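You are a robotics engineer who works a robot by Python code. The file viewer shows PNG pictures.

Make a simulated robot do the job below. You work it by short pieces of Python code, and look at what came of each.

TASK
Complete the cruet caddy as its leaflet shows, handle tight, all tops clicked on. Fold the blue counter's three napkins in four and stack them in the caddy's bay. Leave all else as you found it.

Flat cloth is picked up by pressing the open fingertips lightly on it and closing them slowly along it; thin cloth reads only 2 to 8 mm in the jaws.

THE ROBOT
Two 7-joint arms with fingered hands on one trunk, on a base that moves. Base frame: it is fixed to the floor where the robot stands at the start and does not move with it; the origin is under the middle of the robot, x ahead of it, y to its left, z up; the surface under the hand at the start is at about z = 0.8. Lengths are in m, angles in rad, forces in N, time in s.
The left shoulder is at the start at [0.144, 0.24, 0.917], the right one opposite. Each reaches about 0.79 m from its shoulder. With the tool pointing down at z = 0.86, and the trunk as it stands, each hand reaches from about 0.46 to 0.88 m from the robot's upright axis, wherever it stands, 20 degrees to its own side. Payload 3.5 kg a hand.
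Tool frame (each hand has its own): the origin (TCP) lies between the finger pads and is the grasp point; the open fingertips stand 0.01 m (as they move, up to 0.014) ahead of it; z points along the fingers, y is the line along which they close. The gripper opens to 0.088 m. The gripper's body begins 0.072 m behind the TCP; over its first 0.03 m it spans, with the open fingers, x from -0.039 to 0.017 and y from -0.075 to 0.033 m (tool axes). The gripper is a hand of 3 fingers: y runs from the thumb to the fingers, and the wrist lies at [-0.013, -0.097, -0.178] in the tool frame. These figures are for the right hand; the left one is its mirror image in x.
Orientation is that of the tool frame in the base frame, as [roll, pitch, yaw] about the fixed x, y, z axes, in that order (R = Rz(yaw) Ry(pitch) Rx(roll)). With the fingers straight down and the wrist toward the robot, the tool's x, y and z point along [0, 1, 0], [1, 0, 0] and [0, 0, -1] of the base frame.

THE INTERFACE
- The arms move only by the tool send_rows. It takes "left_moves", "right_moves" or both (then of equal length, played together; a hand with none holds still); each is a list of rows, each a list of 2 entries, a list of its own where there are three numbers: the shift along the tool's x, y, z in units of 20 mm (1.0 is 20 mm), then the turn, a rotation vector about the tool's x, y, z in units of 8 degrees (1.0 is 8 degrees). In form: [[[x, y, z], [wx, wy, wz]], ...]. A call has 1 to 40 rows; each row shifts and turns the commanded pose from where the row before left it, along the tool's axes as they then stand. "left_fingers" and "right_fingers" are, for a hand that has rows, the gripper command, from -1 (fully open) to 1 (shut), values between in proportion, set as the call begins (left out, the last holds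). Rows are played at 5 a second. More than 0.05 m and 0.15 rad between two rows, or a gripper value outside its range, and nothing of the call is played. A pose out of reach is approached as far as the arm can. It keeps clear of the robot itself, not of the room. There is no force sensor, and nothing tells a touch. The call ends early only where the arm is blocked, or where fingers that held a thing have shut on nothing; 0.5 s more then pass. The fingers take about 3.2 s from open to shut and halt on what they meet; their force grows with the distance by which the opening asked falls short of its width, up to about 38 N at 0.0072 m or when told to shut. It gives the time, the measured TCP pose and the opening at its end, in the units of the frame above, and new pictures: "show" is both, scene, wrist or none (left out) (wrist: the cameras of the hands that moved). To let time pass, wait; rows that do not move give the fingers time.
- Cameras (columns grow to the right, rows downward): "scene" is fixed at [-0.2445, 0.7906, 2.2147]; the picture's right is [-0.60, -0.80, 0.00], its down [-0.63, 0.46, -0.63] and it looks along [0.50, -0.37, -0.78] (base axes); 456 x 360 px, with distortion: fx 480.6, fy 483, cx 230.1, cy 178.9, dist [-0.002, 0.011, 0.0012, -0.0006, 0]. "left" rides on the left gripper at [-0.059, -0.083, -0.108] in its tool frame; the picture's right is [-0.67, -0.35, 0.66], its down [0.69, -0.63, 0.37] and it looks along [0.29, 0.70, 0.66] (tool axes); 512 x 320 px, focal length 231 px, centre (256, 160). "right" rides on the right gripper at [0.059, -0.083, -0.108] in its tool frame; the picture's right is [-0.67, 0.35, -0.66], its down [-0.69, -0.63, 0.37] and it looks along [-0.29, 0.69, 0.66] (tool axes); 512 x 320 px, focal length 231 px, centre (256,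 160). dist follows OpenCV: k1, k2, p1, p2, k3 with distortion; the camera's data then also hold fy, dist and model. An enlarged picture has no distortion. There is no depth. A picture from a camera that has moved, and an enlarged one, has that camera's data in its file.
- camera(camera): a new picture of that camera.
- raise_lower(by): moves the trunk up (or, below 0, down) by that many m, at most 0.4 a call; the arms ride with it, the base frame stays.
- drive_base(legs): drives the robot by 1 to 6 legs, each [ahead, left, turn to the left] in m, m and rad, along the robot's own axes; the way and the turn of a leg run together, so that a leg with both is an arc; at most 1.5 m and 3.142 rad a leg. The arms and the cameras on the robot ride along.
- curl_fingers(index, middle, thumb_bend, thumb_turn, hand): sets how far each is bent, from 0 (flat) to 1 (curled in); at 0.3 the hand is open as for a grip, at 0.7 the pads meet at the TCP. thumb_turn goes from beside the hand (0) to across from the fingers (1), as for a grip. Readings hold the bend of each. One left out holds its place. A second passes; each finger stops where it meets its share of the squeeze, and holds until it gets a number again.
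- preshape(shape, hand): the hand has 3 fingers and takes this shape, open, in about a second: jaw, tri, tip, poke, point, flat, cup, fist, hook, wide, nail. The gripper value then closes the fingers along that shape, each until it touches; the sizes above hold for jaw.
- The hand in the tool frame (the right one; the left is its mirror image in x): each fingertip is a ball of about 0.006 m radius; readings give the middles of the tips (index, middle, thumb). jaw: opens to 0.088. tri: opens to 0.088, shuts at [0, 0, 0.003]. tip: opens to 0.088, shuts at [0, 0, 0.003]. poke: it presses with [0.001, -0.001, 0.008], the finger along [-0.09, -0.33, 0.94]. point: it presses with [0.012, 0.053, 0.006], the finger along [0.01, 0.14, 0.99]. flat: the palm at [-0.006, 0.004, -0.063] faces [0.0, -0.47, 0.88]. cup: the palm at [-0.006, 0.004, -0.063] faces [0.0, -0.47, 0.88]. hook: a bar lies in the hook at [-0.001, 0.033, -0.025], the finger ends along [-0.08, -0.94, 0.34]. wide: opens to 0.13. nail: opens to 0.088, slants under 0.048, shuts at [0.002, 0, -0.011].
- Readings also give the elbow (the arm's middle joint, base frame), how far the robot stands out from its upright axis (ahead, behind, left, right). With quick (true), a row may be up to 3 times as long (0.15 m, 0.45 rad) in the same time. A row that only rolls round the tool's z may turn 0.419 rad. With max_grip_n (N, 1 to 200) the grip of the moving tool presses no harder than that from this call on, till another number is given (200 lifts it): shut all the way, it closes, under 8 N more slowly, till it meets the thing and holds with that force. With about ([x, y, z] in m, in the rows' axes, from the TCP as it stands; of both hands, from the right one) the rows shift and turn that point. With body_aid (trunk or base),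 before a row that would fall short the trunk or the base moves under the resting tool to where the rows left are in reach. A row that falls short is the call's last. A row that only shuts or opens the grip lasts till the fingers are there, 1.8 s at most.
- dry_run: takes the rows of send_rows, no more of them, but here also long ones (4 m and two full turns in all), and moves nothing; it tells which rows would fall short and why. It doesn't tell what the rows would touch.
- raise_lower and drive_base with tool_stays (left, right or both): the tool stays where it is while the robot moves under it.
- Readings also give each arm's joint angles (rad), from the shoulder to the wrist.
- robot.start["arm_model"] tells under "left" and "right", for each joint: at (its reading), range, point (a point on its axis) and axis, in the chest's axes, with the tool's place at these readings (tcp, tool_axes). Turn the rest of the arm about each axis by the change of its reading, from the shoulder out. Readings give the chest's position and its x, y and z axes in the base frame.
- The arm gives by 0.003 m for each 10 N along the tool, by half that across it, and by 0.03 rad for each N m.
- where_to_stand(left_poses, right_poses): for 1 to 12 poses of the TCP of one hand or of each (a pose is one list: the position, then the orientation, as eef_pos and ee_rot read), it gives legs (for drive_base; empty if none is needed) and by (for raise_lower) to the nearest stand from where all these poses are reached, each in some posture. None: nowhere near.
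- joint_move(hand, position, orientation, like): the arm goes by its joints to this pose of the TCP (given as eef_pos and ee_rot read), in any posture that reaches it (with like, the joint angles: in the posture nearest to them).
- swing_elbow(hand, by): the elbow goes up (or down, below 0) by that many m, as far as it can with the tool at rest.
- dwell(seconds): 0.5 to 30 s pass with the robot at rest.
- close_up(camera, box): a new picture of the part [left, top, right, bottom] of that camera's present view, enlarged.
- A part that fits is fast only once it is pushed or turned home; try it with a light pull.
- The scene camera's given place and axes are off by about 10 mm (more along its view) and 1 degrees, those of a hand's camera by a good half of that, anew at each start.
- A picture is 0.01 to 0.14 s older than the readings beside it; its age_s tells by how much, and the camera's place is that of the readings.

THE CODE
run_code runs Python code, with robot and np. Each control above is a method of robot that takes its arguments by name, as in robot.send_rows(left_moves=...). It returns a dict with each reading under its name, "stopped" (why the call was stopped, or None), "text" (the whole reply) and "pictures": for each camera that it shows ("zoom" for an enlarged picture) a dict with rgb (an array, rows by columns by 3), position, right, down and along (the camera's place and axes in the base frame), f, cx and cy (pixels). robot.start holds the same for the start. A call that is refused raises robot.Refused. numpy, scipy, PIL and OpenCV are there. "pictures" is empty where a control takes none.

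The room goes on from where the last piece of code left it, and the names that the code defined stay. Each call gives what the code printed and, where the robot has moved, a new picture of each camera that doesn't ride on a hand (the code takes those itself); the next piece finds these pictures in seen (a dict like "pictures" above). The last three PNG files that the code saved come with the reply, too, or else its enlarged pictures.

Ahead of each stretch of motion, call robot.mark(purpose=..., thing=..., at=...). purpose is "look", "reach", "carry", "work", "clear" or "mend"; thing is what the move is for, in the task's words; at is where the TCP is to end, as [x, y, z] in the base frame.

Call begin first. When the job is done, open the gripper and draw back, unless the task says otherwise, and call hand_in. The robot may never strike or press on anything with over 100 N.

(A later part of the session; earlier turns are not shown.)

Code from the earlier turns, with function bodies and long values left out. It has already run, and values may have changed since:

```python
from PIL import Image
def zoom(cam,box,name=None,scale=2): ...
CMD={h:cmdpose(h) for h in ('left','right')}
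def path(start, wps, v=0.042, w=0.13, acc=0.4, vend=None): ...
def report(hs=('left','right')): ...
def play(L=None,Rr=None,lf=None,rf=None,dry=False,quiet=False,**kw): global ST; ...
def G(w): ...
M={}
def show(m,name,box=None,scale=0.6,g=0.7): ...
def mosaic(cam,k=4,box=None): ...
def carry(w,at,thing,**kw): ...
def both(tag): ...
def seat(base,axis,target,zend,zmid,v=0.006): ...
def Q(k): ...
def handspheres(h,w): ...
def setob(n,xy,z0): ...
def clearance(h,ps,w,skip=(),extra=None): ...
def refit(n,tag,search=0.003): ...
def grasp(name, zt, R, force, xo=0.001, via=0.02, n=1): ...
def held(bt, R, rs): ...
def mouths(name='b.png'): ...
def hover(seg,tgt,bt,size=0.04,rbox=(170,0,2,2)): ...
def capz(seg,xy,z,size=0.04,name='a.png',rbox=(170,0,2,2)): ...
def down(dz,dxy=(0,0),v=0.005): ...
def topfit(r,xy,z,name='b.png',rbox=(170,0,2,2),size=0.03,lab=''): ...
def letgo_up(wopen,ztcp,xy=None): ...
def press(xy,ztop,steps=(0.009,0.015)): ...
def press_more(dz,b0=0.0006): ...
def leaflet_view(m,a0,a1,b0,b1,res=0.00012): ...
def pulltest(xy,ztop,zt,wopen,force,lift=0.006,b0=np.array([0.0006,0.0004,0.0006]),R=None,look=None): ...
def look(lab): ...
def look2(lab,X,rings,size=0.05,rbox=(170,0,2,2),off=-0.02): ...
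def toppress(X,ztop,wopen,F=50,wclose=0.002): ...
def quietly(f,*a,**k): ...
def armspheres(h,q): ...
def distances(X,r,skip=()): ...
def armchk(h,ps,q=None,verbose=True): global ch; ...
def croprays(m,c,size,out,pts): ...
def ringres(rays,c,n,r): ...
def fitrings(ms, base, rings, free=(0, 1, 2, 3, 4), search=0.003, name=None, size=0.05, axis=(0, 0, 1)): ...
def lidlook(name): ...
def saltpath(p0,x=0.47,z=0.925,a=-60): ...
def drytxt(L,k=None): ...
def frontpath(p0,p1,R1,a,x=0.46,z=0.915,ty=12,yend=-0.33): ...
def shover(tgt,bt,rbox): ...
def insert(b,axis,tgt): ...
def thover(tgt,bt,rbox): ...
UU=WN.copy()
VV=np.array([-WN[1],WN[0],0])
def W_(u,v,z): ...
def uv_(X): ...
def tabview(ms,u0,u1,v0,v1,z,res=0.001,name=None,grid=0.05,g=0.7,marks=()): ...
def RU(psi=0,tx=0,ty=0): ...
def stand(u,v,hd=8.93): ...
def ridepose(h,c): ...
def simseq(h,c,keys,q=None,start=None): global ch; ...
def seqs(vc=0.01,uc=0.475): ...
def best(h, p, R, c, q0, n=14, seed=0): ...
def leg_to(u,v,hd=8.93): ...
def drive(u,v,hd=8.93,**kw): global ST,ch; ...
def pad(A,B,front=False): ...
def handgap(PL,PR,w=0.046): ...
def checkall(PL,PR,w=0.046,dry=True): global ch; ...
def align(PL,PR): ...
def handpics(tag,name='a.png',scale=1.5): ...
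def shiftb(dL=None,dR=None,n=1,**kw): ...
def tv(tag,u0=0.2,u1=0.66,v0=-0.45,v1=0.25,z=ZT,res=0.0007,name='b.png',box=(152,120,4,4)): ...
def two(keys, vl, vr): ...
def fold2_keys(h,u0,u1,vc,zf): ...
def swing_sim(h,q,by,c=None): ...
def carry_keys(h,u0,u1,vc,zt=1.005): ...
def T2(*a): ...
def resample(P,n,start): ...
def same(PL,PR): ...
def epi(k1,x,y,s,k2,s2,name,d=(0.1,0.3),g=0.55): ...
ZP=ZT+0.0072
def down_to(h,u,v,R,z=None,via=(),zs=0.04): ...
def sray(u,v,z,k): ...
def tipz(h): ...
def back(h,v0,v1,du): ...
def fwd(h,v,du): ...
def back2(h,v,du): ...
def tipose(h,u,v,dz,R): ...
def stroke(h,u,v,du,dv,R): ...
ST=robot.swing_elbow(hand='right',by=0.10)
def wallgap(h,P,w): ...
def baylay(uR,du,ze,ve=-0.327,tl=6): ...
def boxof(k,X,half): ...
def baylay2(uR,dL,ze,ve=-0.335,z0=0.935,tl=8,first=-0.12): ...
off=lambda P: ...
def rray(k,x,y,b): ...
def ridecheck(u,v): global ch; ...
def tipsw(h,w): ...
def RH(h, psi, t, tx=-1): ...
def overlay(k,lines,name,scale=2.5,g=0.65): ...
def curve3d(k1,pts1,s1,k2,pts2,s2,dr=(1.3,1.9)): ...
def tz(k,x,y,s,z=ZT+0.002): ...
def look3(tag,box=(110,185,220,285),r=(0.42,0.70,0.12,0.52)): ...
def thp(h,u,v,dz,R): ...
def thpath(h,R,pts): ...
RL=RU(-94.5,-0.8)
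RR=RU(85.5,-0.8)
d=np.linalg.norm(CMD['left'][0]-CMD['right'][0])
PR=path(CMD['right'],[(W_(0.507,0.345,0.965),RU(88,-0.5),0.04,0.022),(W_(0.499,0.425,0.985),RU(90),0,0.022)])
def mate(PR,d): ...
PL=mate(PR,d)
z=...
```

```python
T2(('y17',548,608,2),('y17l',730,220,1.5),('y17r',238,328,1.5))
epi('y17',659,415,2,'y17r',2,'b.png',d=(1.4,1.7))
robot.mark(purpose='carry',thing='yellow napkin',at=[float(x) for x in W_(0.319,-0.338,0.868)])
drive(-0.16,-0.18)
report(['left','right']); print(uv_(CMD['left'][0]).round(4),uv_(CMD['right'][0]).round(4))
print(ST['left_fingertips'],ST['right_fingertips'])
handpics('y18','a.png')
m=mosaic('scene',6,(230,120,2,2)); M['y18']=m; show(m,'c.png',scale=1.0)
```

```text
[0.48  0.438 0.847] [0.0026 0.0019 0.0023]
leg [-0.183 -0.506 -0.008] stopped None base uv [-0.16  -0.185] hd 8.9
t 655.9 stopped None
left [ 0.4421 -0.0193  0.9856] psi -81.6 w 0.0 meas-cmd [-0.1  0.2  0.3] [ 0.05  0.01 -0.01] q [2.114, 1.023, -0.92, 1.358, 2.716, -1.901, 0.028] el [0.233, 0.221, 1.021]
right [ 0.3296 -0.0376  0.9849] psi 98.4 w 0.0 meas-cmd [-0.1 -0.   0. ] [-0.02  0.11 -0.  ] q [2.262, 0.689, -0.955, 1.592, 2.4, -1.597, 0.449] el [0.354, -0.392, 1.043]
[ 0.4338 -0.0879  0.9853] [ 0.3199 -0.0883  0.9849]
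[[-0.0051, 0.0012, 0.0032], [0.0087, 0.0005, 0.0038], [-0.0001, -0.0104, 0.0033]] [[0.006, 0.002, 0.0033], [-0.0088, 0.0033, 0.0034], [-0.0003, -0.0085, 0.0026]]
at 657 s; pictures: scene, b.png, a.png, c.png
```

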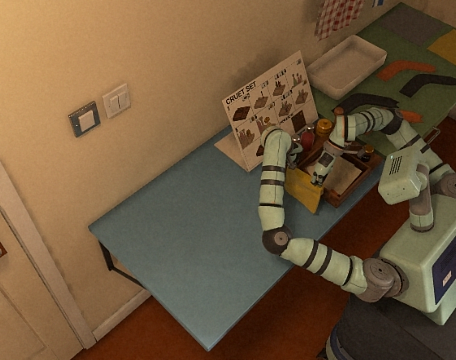

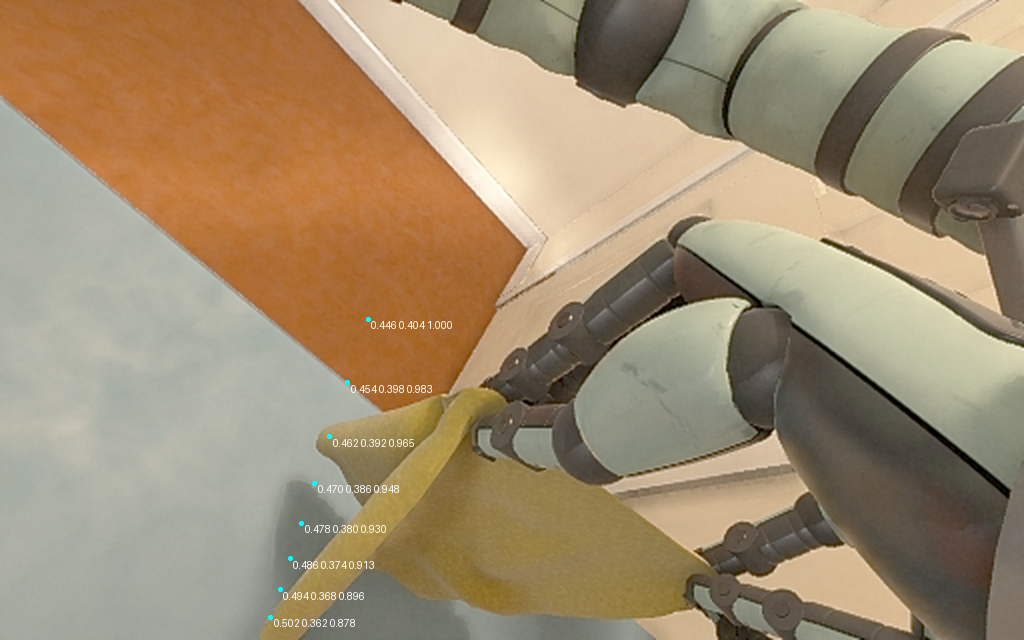

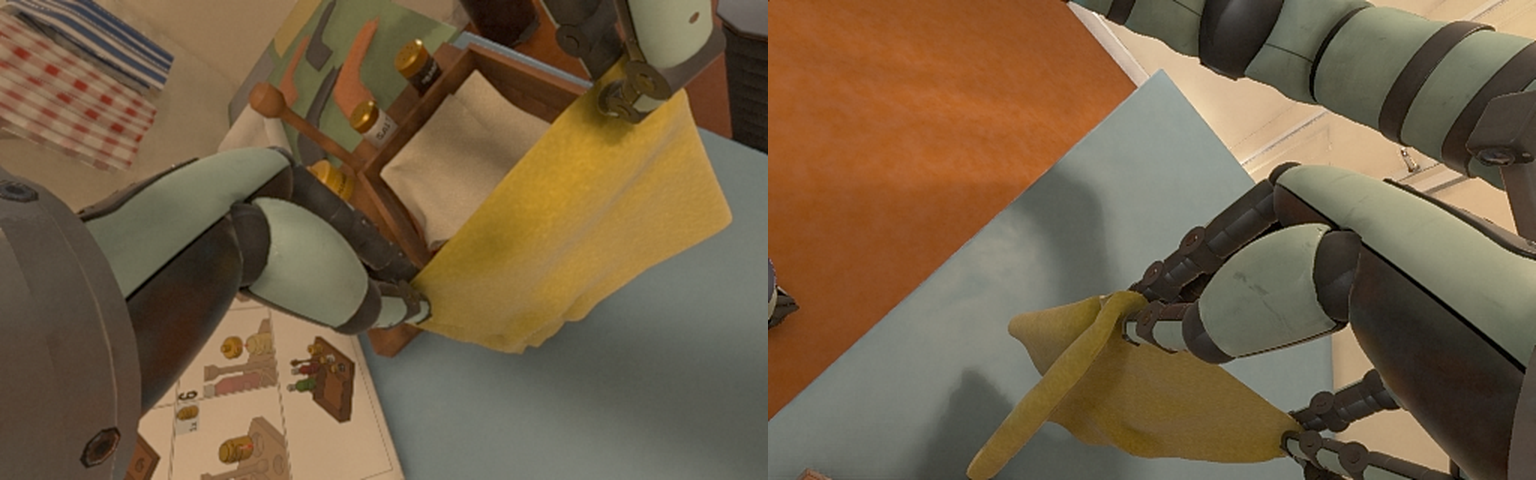

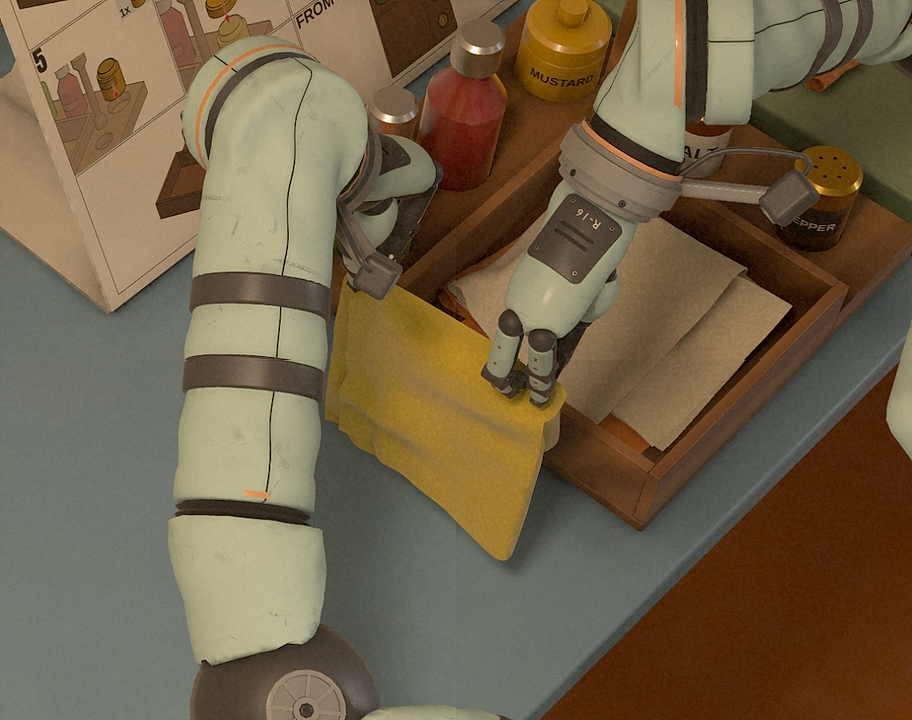

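```python
dL=UU*0.1129
PL,PR=baylay2(0.3185,dL,0.868,ve=-0.338,z0=0.941,tl=8,first=-0.095)
print(len(PL)); print([tuple(uv_(p).round(3)[1:]) for p,R in PR])
checkall(PL,PR,0.01); wallgap('left',PL,0.024); wallgap('right',PR,0.024)
```

```text
17
[(np.float64(-0.09), np.float64(0.973)), (np.float64(-0.095), np.float64(0.954)), (np.float64(-0.111), np.float64(0.942)), (np.float64(-0.132), np.float64(0.94)), (np.float64(-0.154), np.float64(0.938)), (np.float64(-0.175), np.float64(0.936)), (np.float64(-0.196), np.float64(0.932)), (np.float64(-0.216), np.float64(0.926)), (np.float64(-0.234), np.float64(0.918)), (np.float64(-0.251), np.float64(0.909)), (np.float64(-0.267), np.float64(0.901)), (np.float64(-0.281), np.float64(0.893)), (np.float64(-0.295), np.float64(0.886)), (np.float64(-0.308), np.float64(0.88)), (np.float64(-0.319), np.float64(0.875)), (np.float64(-0.33), np.float64(0.871)), (np.float64(-0.338), np.float64(0.868))]
clearance mm {'handle': (23, 16, 7), 'salt': (34, 16, 2)}
arm: ik err 0.000 end elbow [0.301 0.07  0.949] q [ 2.01  0.43 -0.98  1.18  2.15 -1.36 -0.05] {'green': (63, 16, 12)}
clearance mm {}
arm: ik err 0.000 end elbow [ 0.295 -0.61   0.972] q [ 1.74  1.39 -0.8   2.08  2.55 -1.65  0.1 ] {}
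hand gap mm 55 at 3
17 rows; ['every row is in reach']
left walls {'wl': (59, 8, 10), 'wr': (16, 16, 0), 'wf': (125, 16, 18), 'wb': (23, 16, 5)}
right walls {'wl': (59, 8, 5), 'wr': (16, 16, 10), 'wf': (30, 16, 0), 'wb': (131, 16, 6)}
at 657 s; pictures: scene
```

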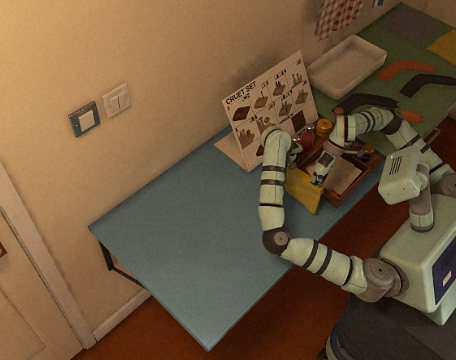

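```python
play(PL[:11],PR[:11])
print(ST['left_fingertips'],ST['right_fingertips'])
handpics('y19','a.png')
m=mosaic('scene',6,(255,120,2,2)); M['y19']=m; show(m,'c.png',scale=1.0)
```

```text
t 660.4 stopped None
left [ 0.4679 -0.1969  0.9003] psi -81.2 w 0.0 meas-cmd [ 0.3 -0.5 -0.4] [-0.22  0.08 -0.16] q [2.032, 0.62, -0.946, 1.325, 2.279, -1.511, 0.035] el [0.29, 0.123, 0.97]
right [ 0.3565 -0.2133  0.9006] psi 98.8 w 0.0 meas-cmd [ 0.5  0.6 -0.1] [ 0.11  0.19 -0.13] q [1.897, 1.199, -0.841, 2.021, 2.505, -1.621, 0.265] el [0.329, -0.557, 0.984]
[[-0.0051, 0.0012, 0.0032], [0.0087, 0.0005, 0.0038], [-0.0001, -0.0104, 0.0033]] [[0.006, 0.002, 0.0033], [-0.0088, 0.0033, 0.0034], [-0.0003, -0.0085, 0.0026]]
at 661 s; pictures: scene, a.png, c.png
```

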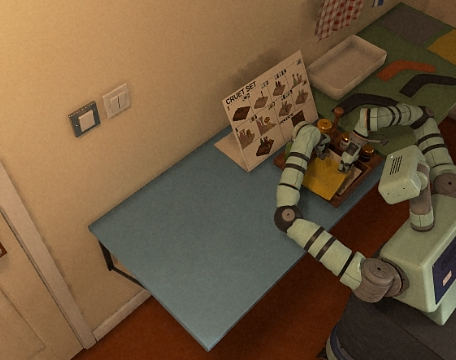

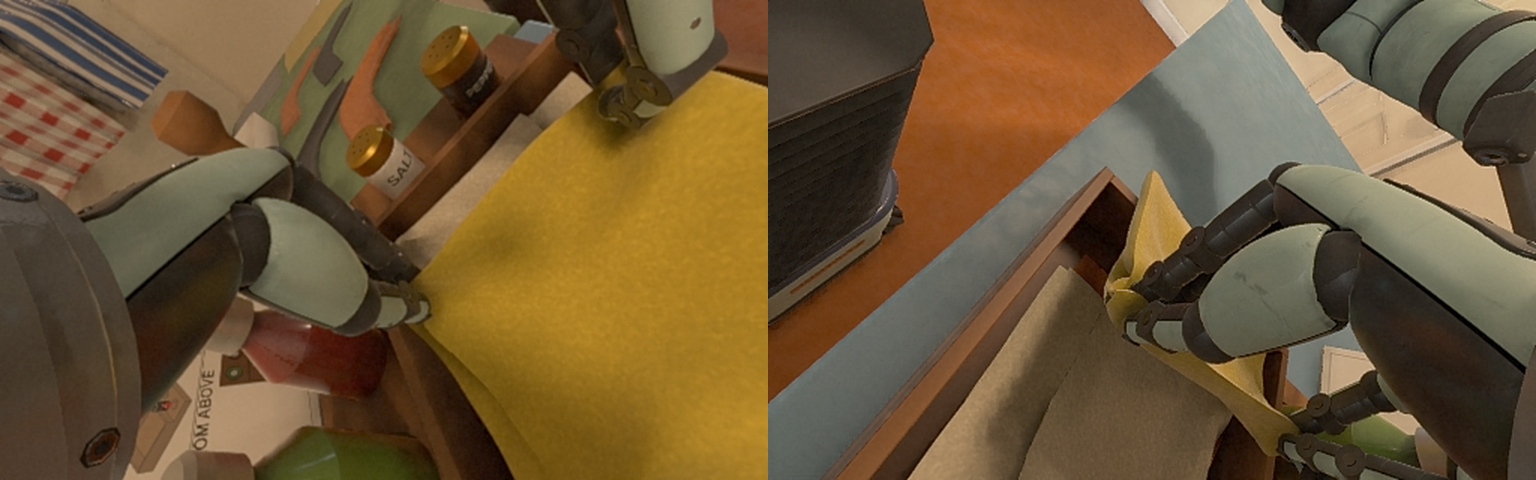

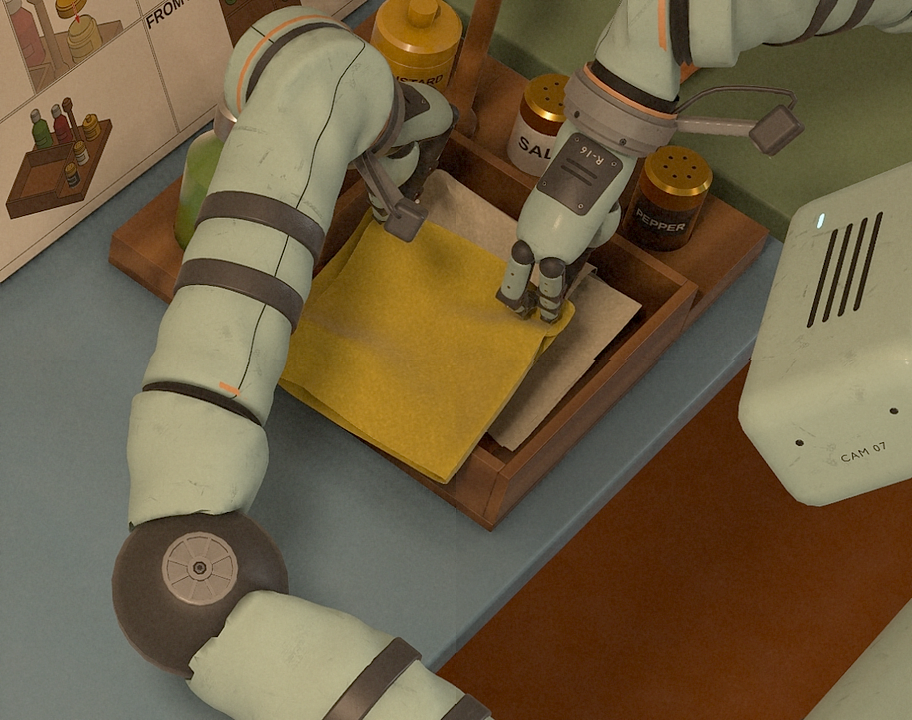

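```python
PLb,PRb=PL[11:],PR[11:]
play(PLb,PRb)
print(ST['left_fingertips'],ST['right_fingertips'])
handpics('y20','a.png')
m=mosaic('scene',6,(255,120,2,2)); M['y20']=m; show(m,'c.png',scale=1.0)
```

```text
t 662.8 stopped None
left [ 0.4785 -0.2676  0.8676] psi -81.1 w 0.0 meas-cmd [-0.1 -0.7 -0.4] [ 0.    0.   -0.05] q [2.021, 0.442, -0.984, 1.199, 2.152, -1.349, -0.033] el [0.299, 0.073, 0.952]
right [ 0.3677 -0.2847  0.8677] psi 98.8 w 0.0 meas-cmd [ 0.6 -0.2 -0.3] [-0.11 -0.02 -0.13] q [1.742, 1.396, -0.798, 2.089, 2.552, -1.655, 0.108] el [0.292, -0.61, 0.975]
[[-0.0051, 0.0012, 0.0032], [0.0087, 0.0005, 0.0038], [-0.0001, -0.0104, 0.0033]] [[0.006, 0.002, 0.0033], [-0.0088, 0.0033, 0.0034], [-0.0003, -0.0085, 0.0026]]
at 663 s; pictures: scene, a.png, c.png
```

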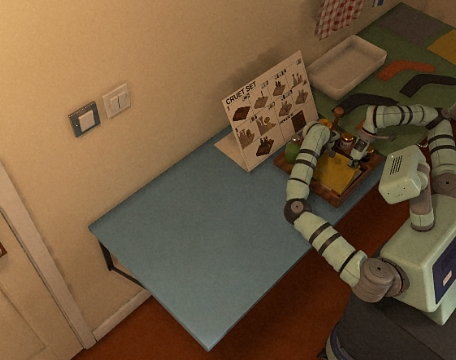

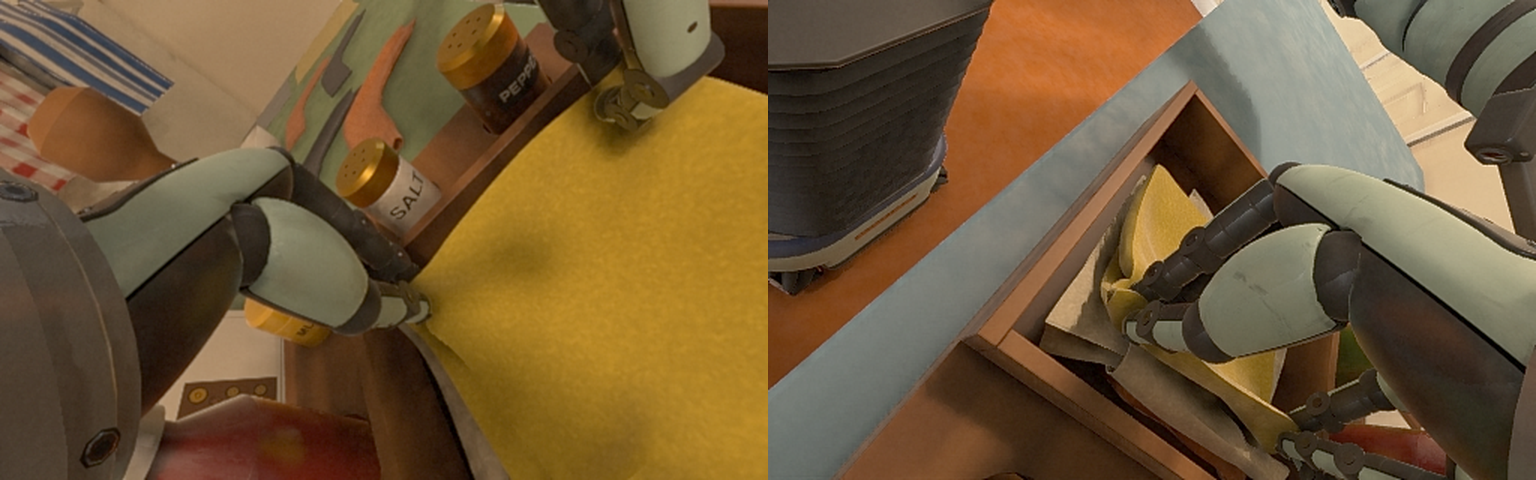

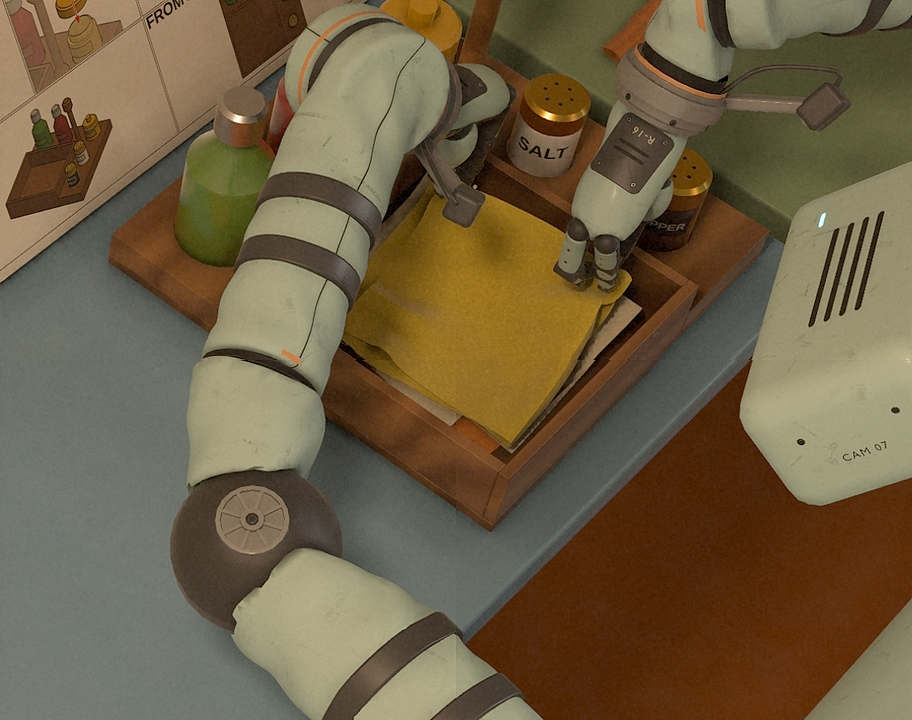

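```python
L0_,R0_=CMD['left'],CMD['right']
PL=[(L0_[0]+np.array([0,0,-0.004])*min(1,(i+1)/2),L0_[1]) for i in range(6)]
PR=[(R0_[0]+np.array([0,0,-0.004])*min(1,(i+1)/2),R0_[1]) for i in range(6)]
QL=path(PL[-1],[(W_(0.430,-0.336,0.905),L0_[1],0.015,0.014),(W_(0.415,-0.22,0.965),RU(-80),0,0.03)])
QR=path(PR[-1],[(W_(0.3185,-0.338,0.905),R0_[1],0.015,0.014),(W_(0.315,-0.315,0.965),RU(75),0,0.03)])
QL,QR=resample(QL,max(len(QL),len(QR)),PL[-1]),resample(QR,max(len(QL),len(QR)),PR[-1])
PL+=list(QL); PR+=list(QR)
ok=checkall(PL,PR,0.024); g=min(wallgap('left',PL,0.024),wallgap('right',PR,0.024))
if ok and g>0.008:
    robot.mark(purpose='clear',thing='yellow napkin',at=[float(x) for x in PL[-1][0]])
    play(PL,PR,lf=G(0.024),rf=G(0.024))
    handpics('y21','a.png')
    m=mosaic('scene',6,(255,120,2,2)); M['y21']=m; show(m,'c.png',scale=1.0)
```

```text
clearance mm {'handle': (21, 0, 7), 'salt': (30, 1, 2), 'green': (34, 1, 16)}
arm: ik err 0.000 end elbow [0.27  0.154 1.024] q [ 2.18  0.79 -1.01  1.42  2.37 -1.6   0.29] {'green': (61, 1, 12)}
clearance mm {}
arm: ik err 0.000 end elbow [ 0.29  -0.605  1.012] q [ 1.96  1.41 -0.78  2.02  2.59 -1.62  0.41] {}
hand gap mm 52 at 8
15 rows; ['every row is in reach']
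left walls {'wl': (95, 12, 10), 'wr': (14, 1, 0), 'wf': (122, 1, 18), 'wb': (22, 1, 5)}
right walls {'wl': (105, 1, 7), 'wr': (14, 1, 10), 'wf': (30, 1, 0), 'wb': (131, 1, 6)}
t 666.4 stopped None
left [ 0.4441 -0.1532  0.965 ] psi -71.0 w 0.0255 meas-cmd [-0.  -0.3  0. ] [-0.19 -0.07  0.09] q [2.178, 0.782, -0.988, 1.435, 2.365, -1.613, 0.318] el [0.268, 0.155, 1.024]
right [ 0.3604 -0.2624  0.9645] psi 83.9 w 0.0235 meas-cmd [ 0.3 -0.1 -0.5] [-0.2   0.02 -0.04] q [1.965, 1.422, -0.768, 2.033, 2.602, -1.621, 0.414] el [0.286, -0.605, 1.015]
at 666 s; pictures: scene, a.png, c.png
```

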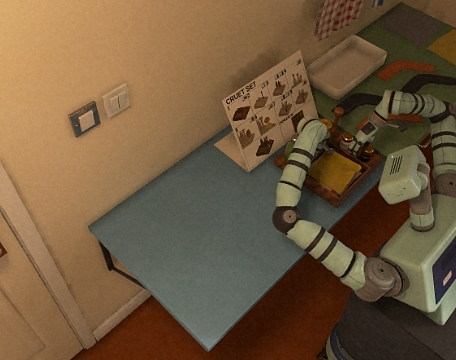

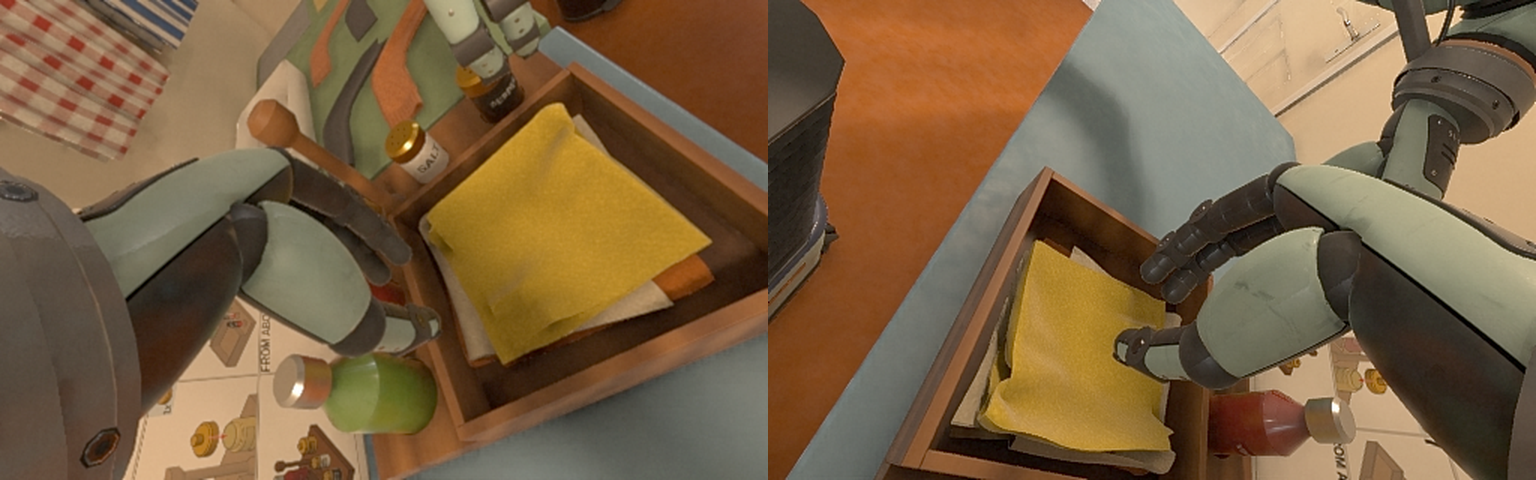

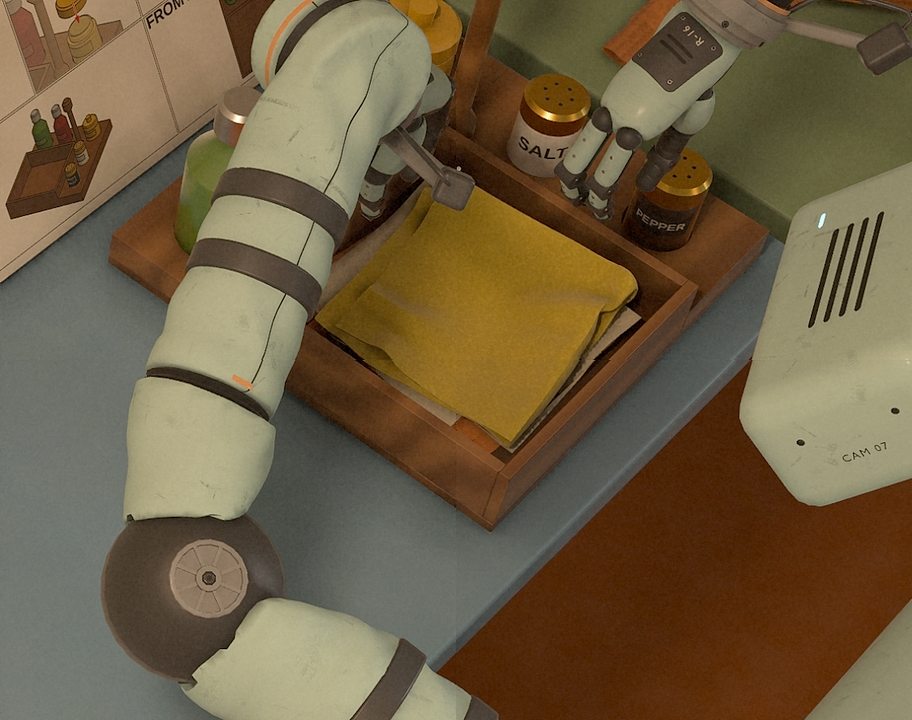

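```python
z=dict(zoom('left',(265,55,490,255),'a.png')); z['cam']='left'; M['y21lz']=z
z=dict(zoom('right',(105,145,290,320),'b.png')); z['cam']='right'; M['y21rz']=z
print('near-left'); T2(('y21',510,446,1),('y21l',711,242,1.5),('y21r',270,241,1.5))
print('far-left'); T2(('y21',317,321,1),('y21l',503,362,1.5))
print('near-right'); T2(('y21',635,285,1),('y21l',556,103,1.5),('y21r',214,424,1.5))
print('far-right'); T2(('y21l',422,217,1.5),('y21r',403,450,1.5))
tabview([M['y21']],0.25,0.50,-0.42,-0.15,0.84,0.0003,'c.png',grid=0.025)
```

```text
near-left
[ 0.295 -0.225  0.824] [0.0016 0.0009 0.0018]
far-left
[ 0.436 -0.216  0.825] [0.0003 0.0003]
near-right
[ 0.303 -0.359  0.854] [0.0014 0.0009 0.0009]
far-right
[ 0.438 -0.346  0.857] [0.0014 0.0014]
at 666 s; pictures: a.png, b.png, c.png
```

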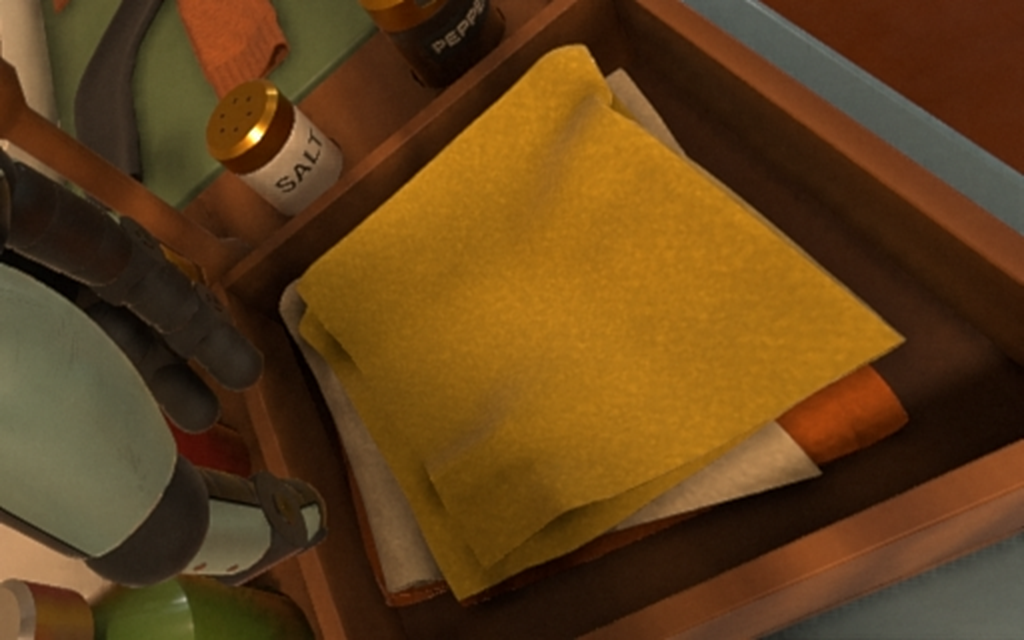

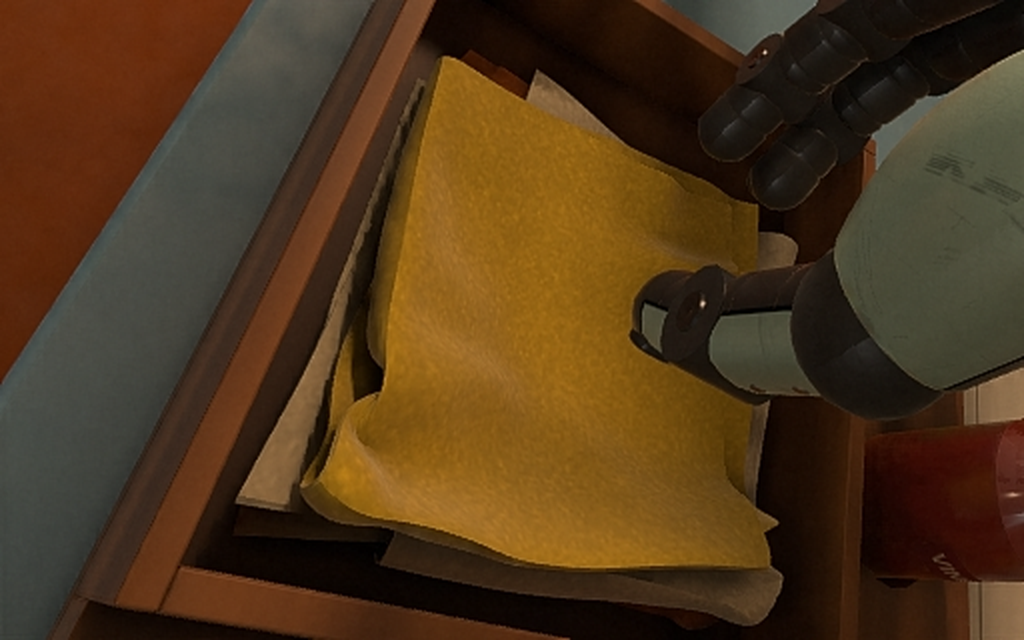

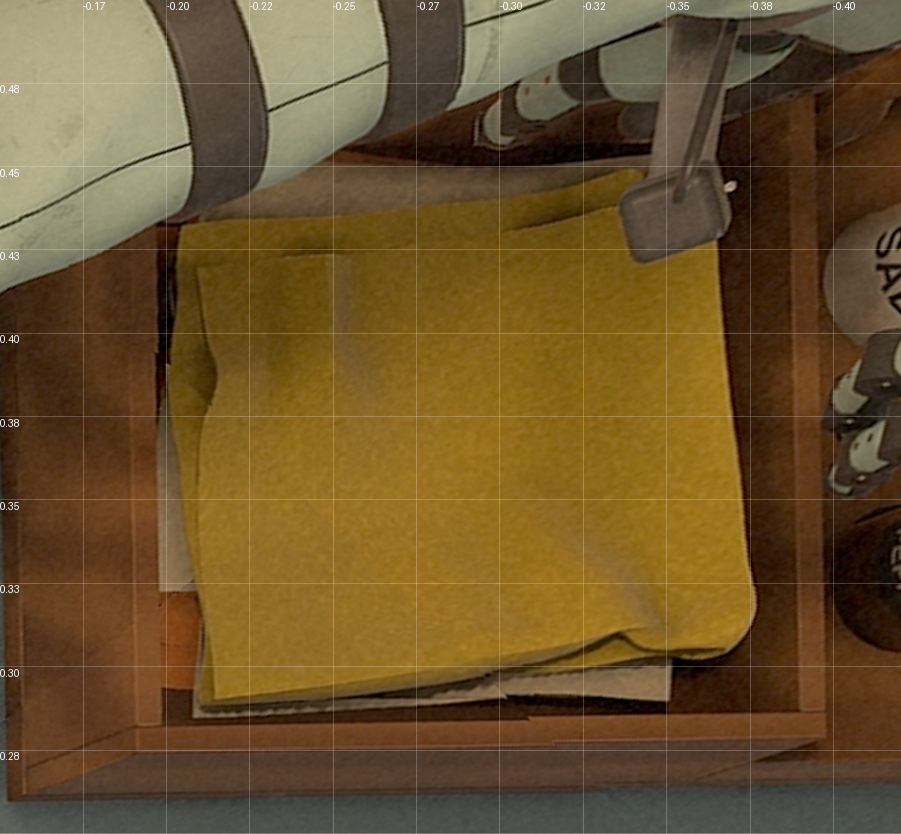

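```python
PL=path(CMD['left'],[(W_(0.33,0.0,1.02),RU(-45),0,0.04)])
PR=path(CMD['right'],[(W_(0.275,-0.36,1.04),RU(55),0,0.03)])
PL,PR=same(PL,PR)
if checkall(PL,PR,0.088):
    robot.mark(purpose='clear',thing='cruet caddy',at=[float(x) for x in PL[-1][0]])
    play(PL,PR,lf=-1,rf=-1)
    handpics('f0','a.png')
    m=mosaic('scene',6,(255,95,2,2)); M['f0']=m; show(m,'c.png',scale=1.2)
    r=robot.camera(camera='scene')['pictures']['scene']
    s0=robot.start['pictures']['scene']['rgb']
    Image.fromarray(np.concatenate([s0,r['rgb']],1)).resize((1824,720),Image.LANCZOS).save('b.png')
```

```text
clearance mm {}
arm: ik err 0.000 end elbow [0.097 0.31  1.054] q [ 2.25  1.58 -0.97  1.98  2.53 -1.71  0.83] {}
clearance mm {}
arm: ik err 0.000 end elbow [ 0.24  -0.633  1.052] q [ 2.22  1.59 -0.8   2.04  2.73 -1.8   0.82] {}
hand gap mm 57 at 0
9 rows; ['every row is in reach']
t 669.3 stopped None
left [0.3263 0.051  1.0198] psi -36.2 w 0.0832 meas-cmd [ 0.3 -0.2 -0.2] [-0.04  0.14 -0.13] q [2.246, 1.573, -0.969, 1.991, 2.532, -1.705, 0.838] el [0.094, 0.312, 1.058]
right [ 0.3277 -0.3123  1.0399] psi 63.8 w 0.0827 meas-cmd [ 0.2  0.7 -0.1] [ 0.02  0.25 -0.15] q [2.204, 1.602, -0.784, 2.044, 2.737, -1.799, 0.819] el [0.235, -0.634, 1.056]
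at 669 s; pictures: scene, a.png, c.png, b.png
```

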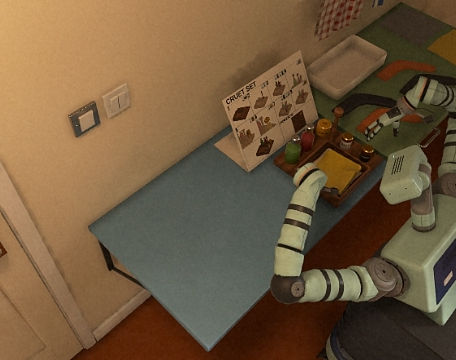

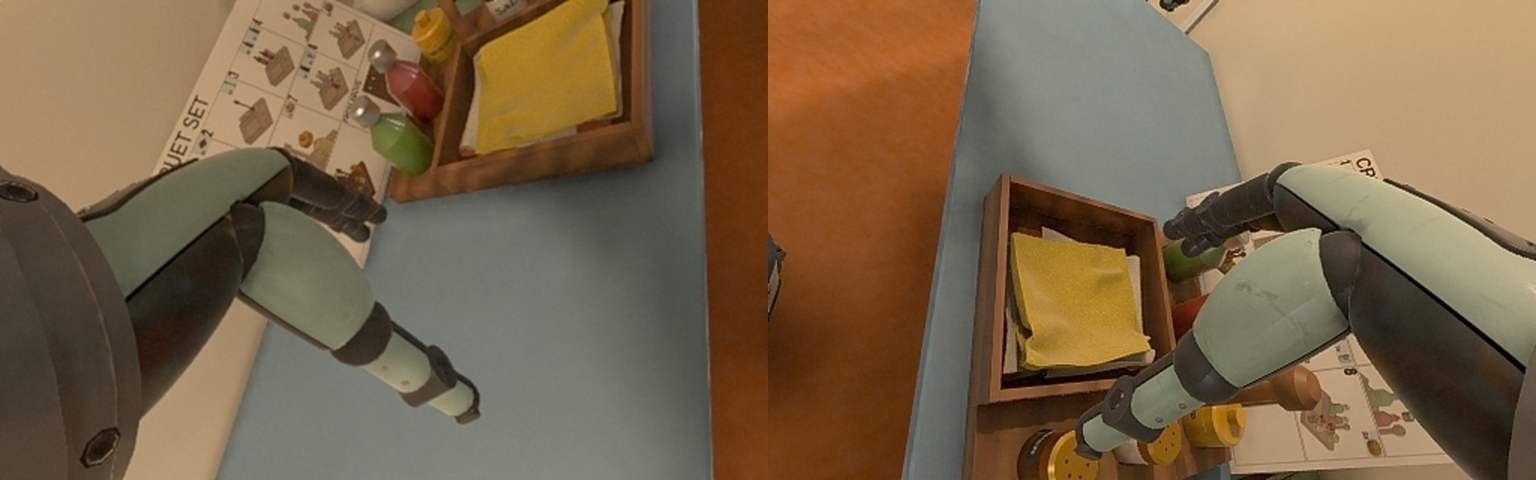

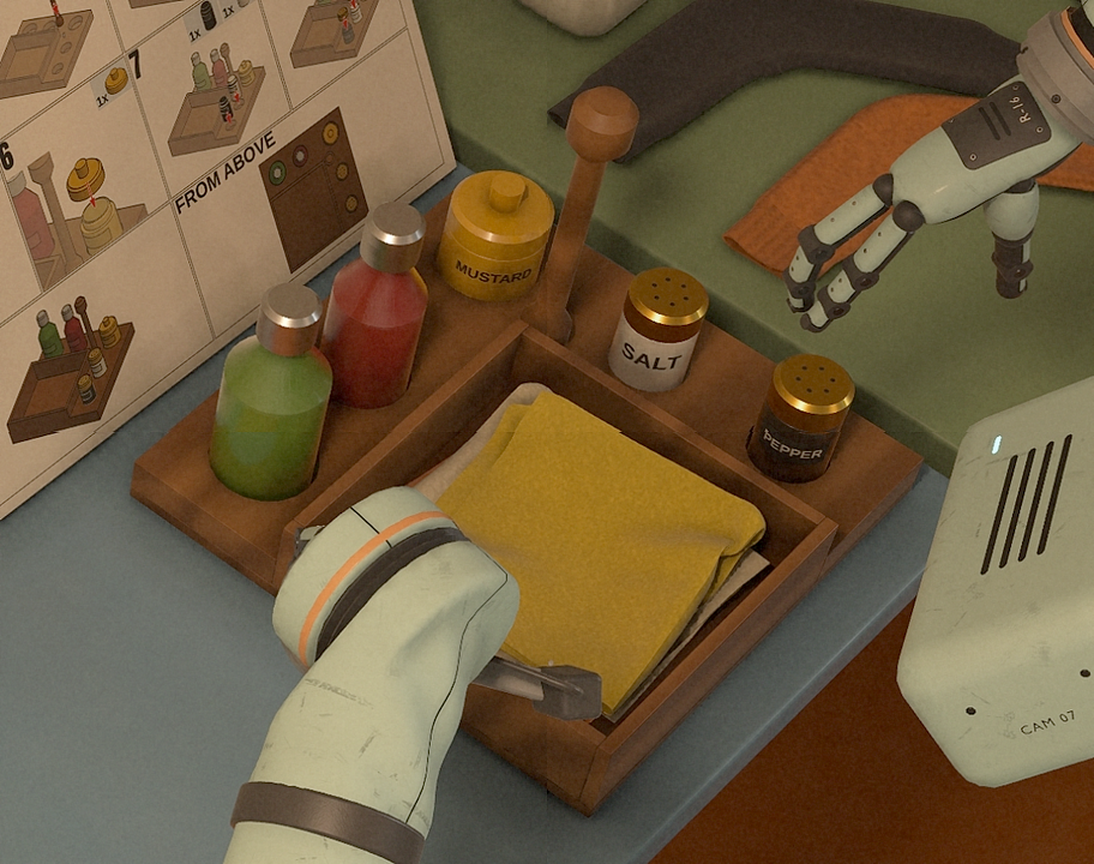

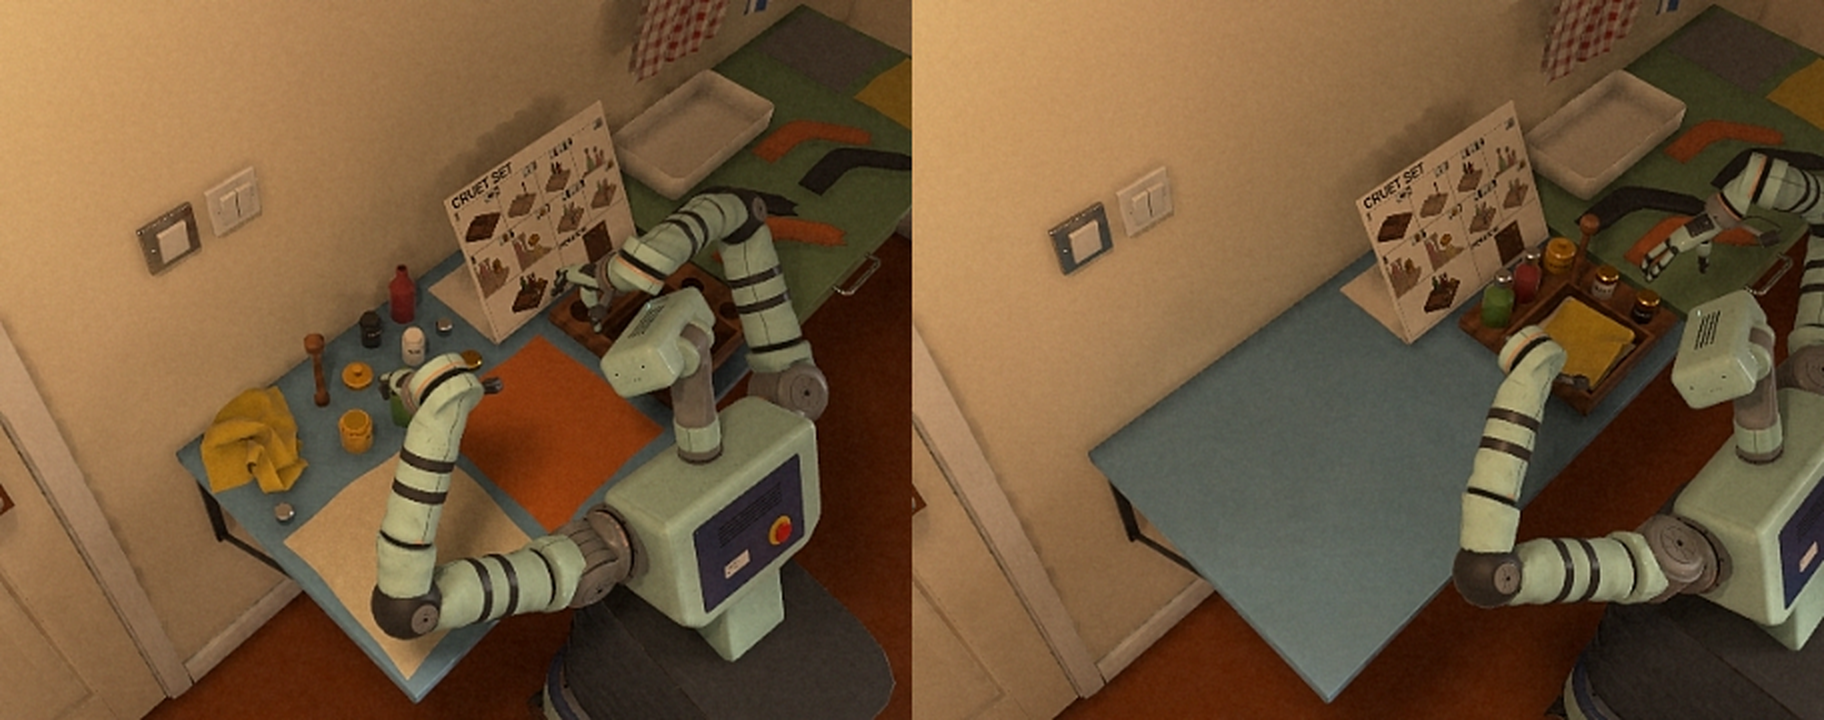

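Request:
hand_in()

```text
Handed in.
```

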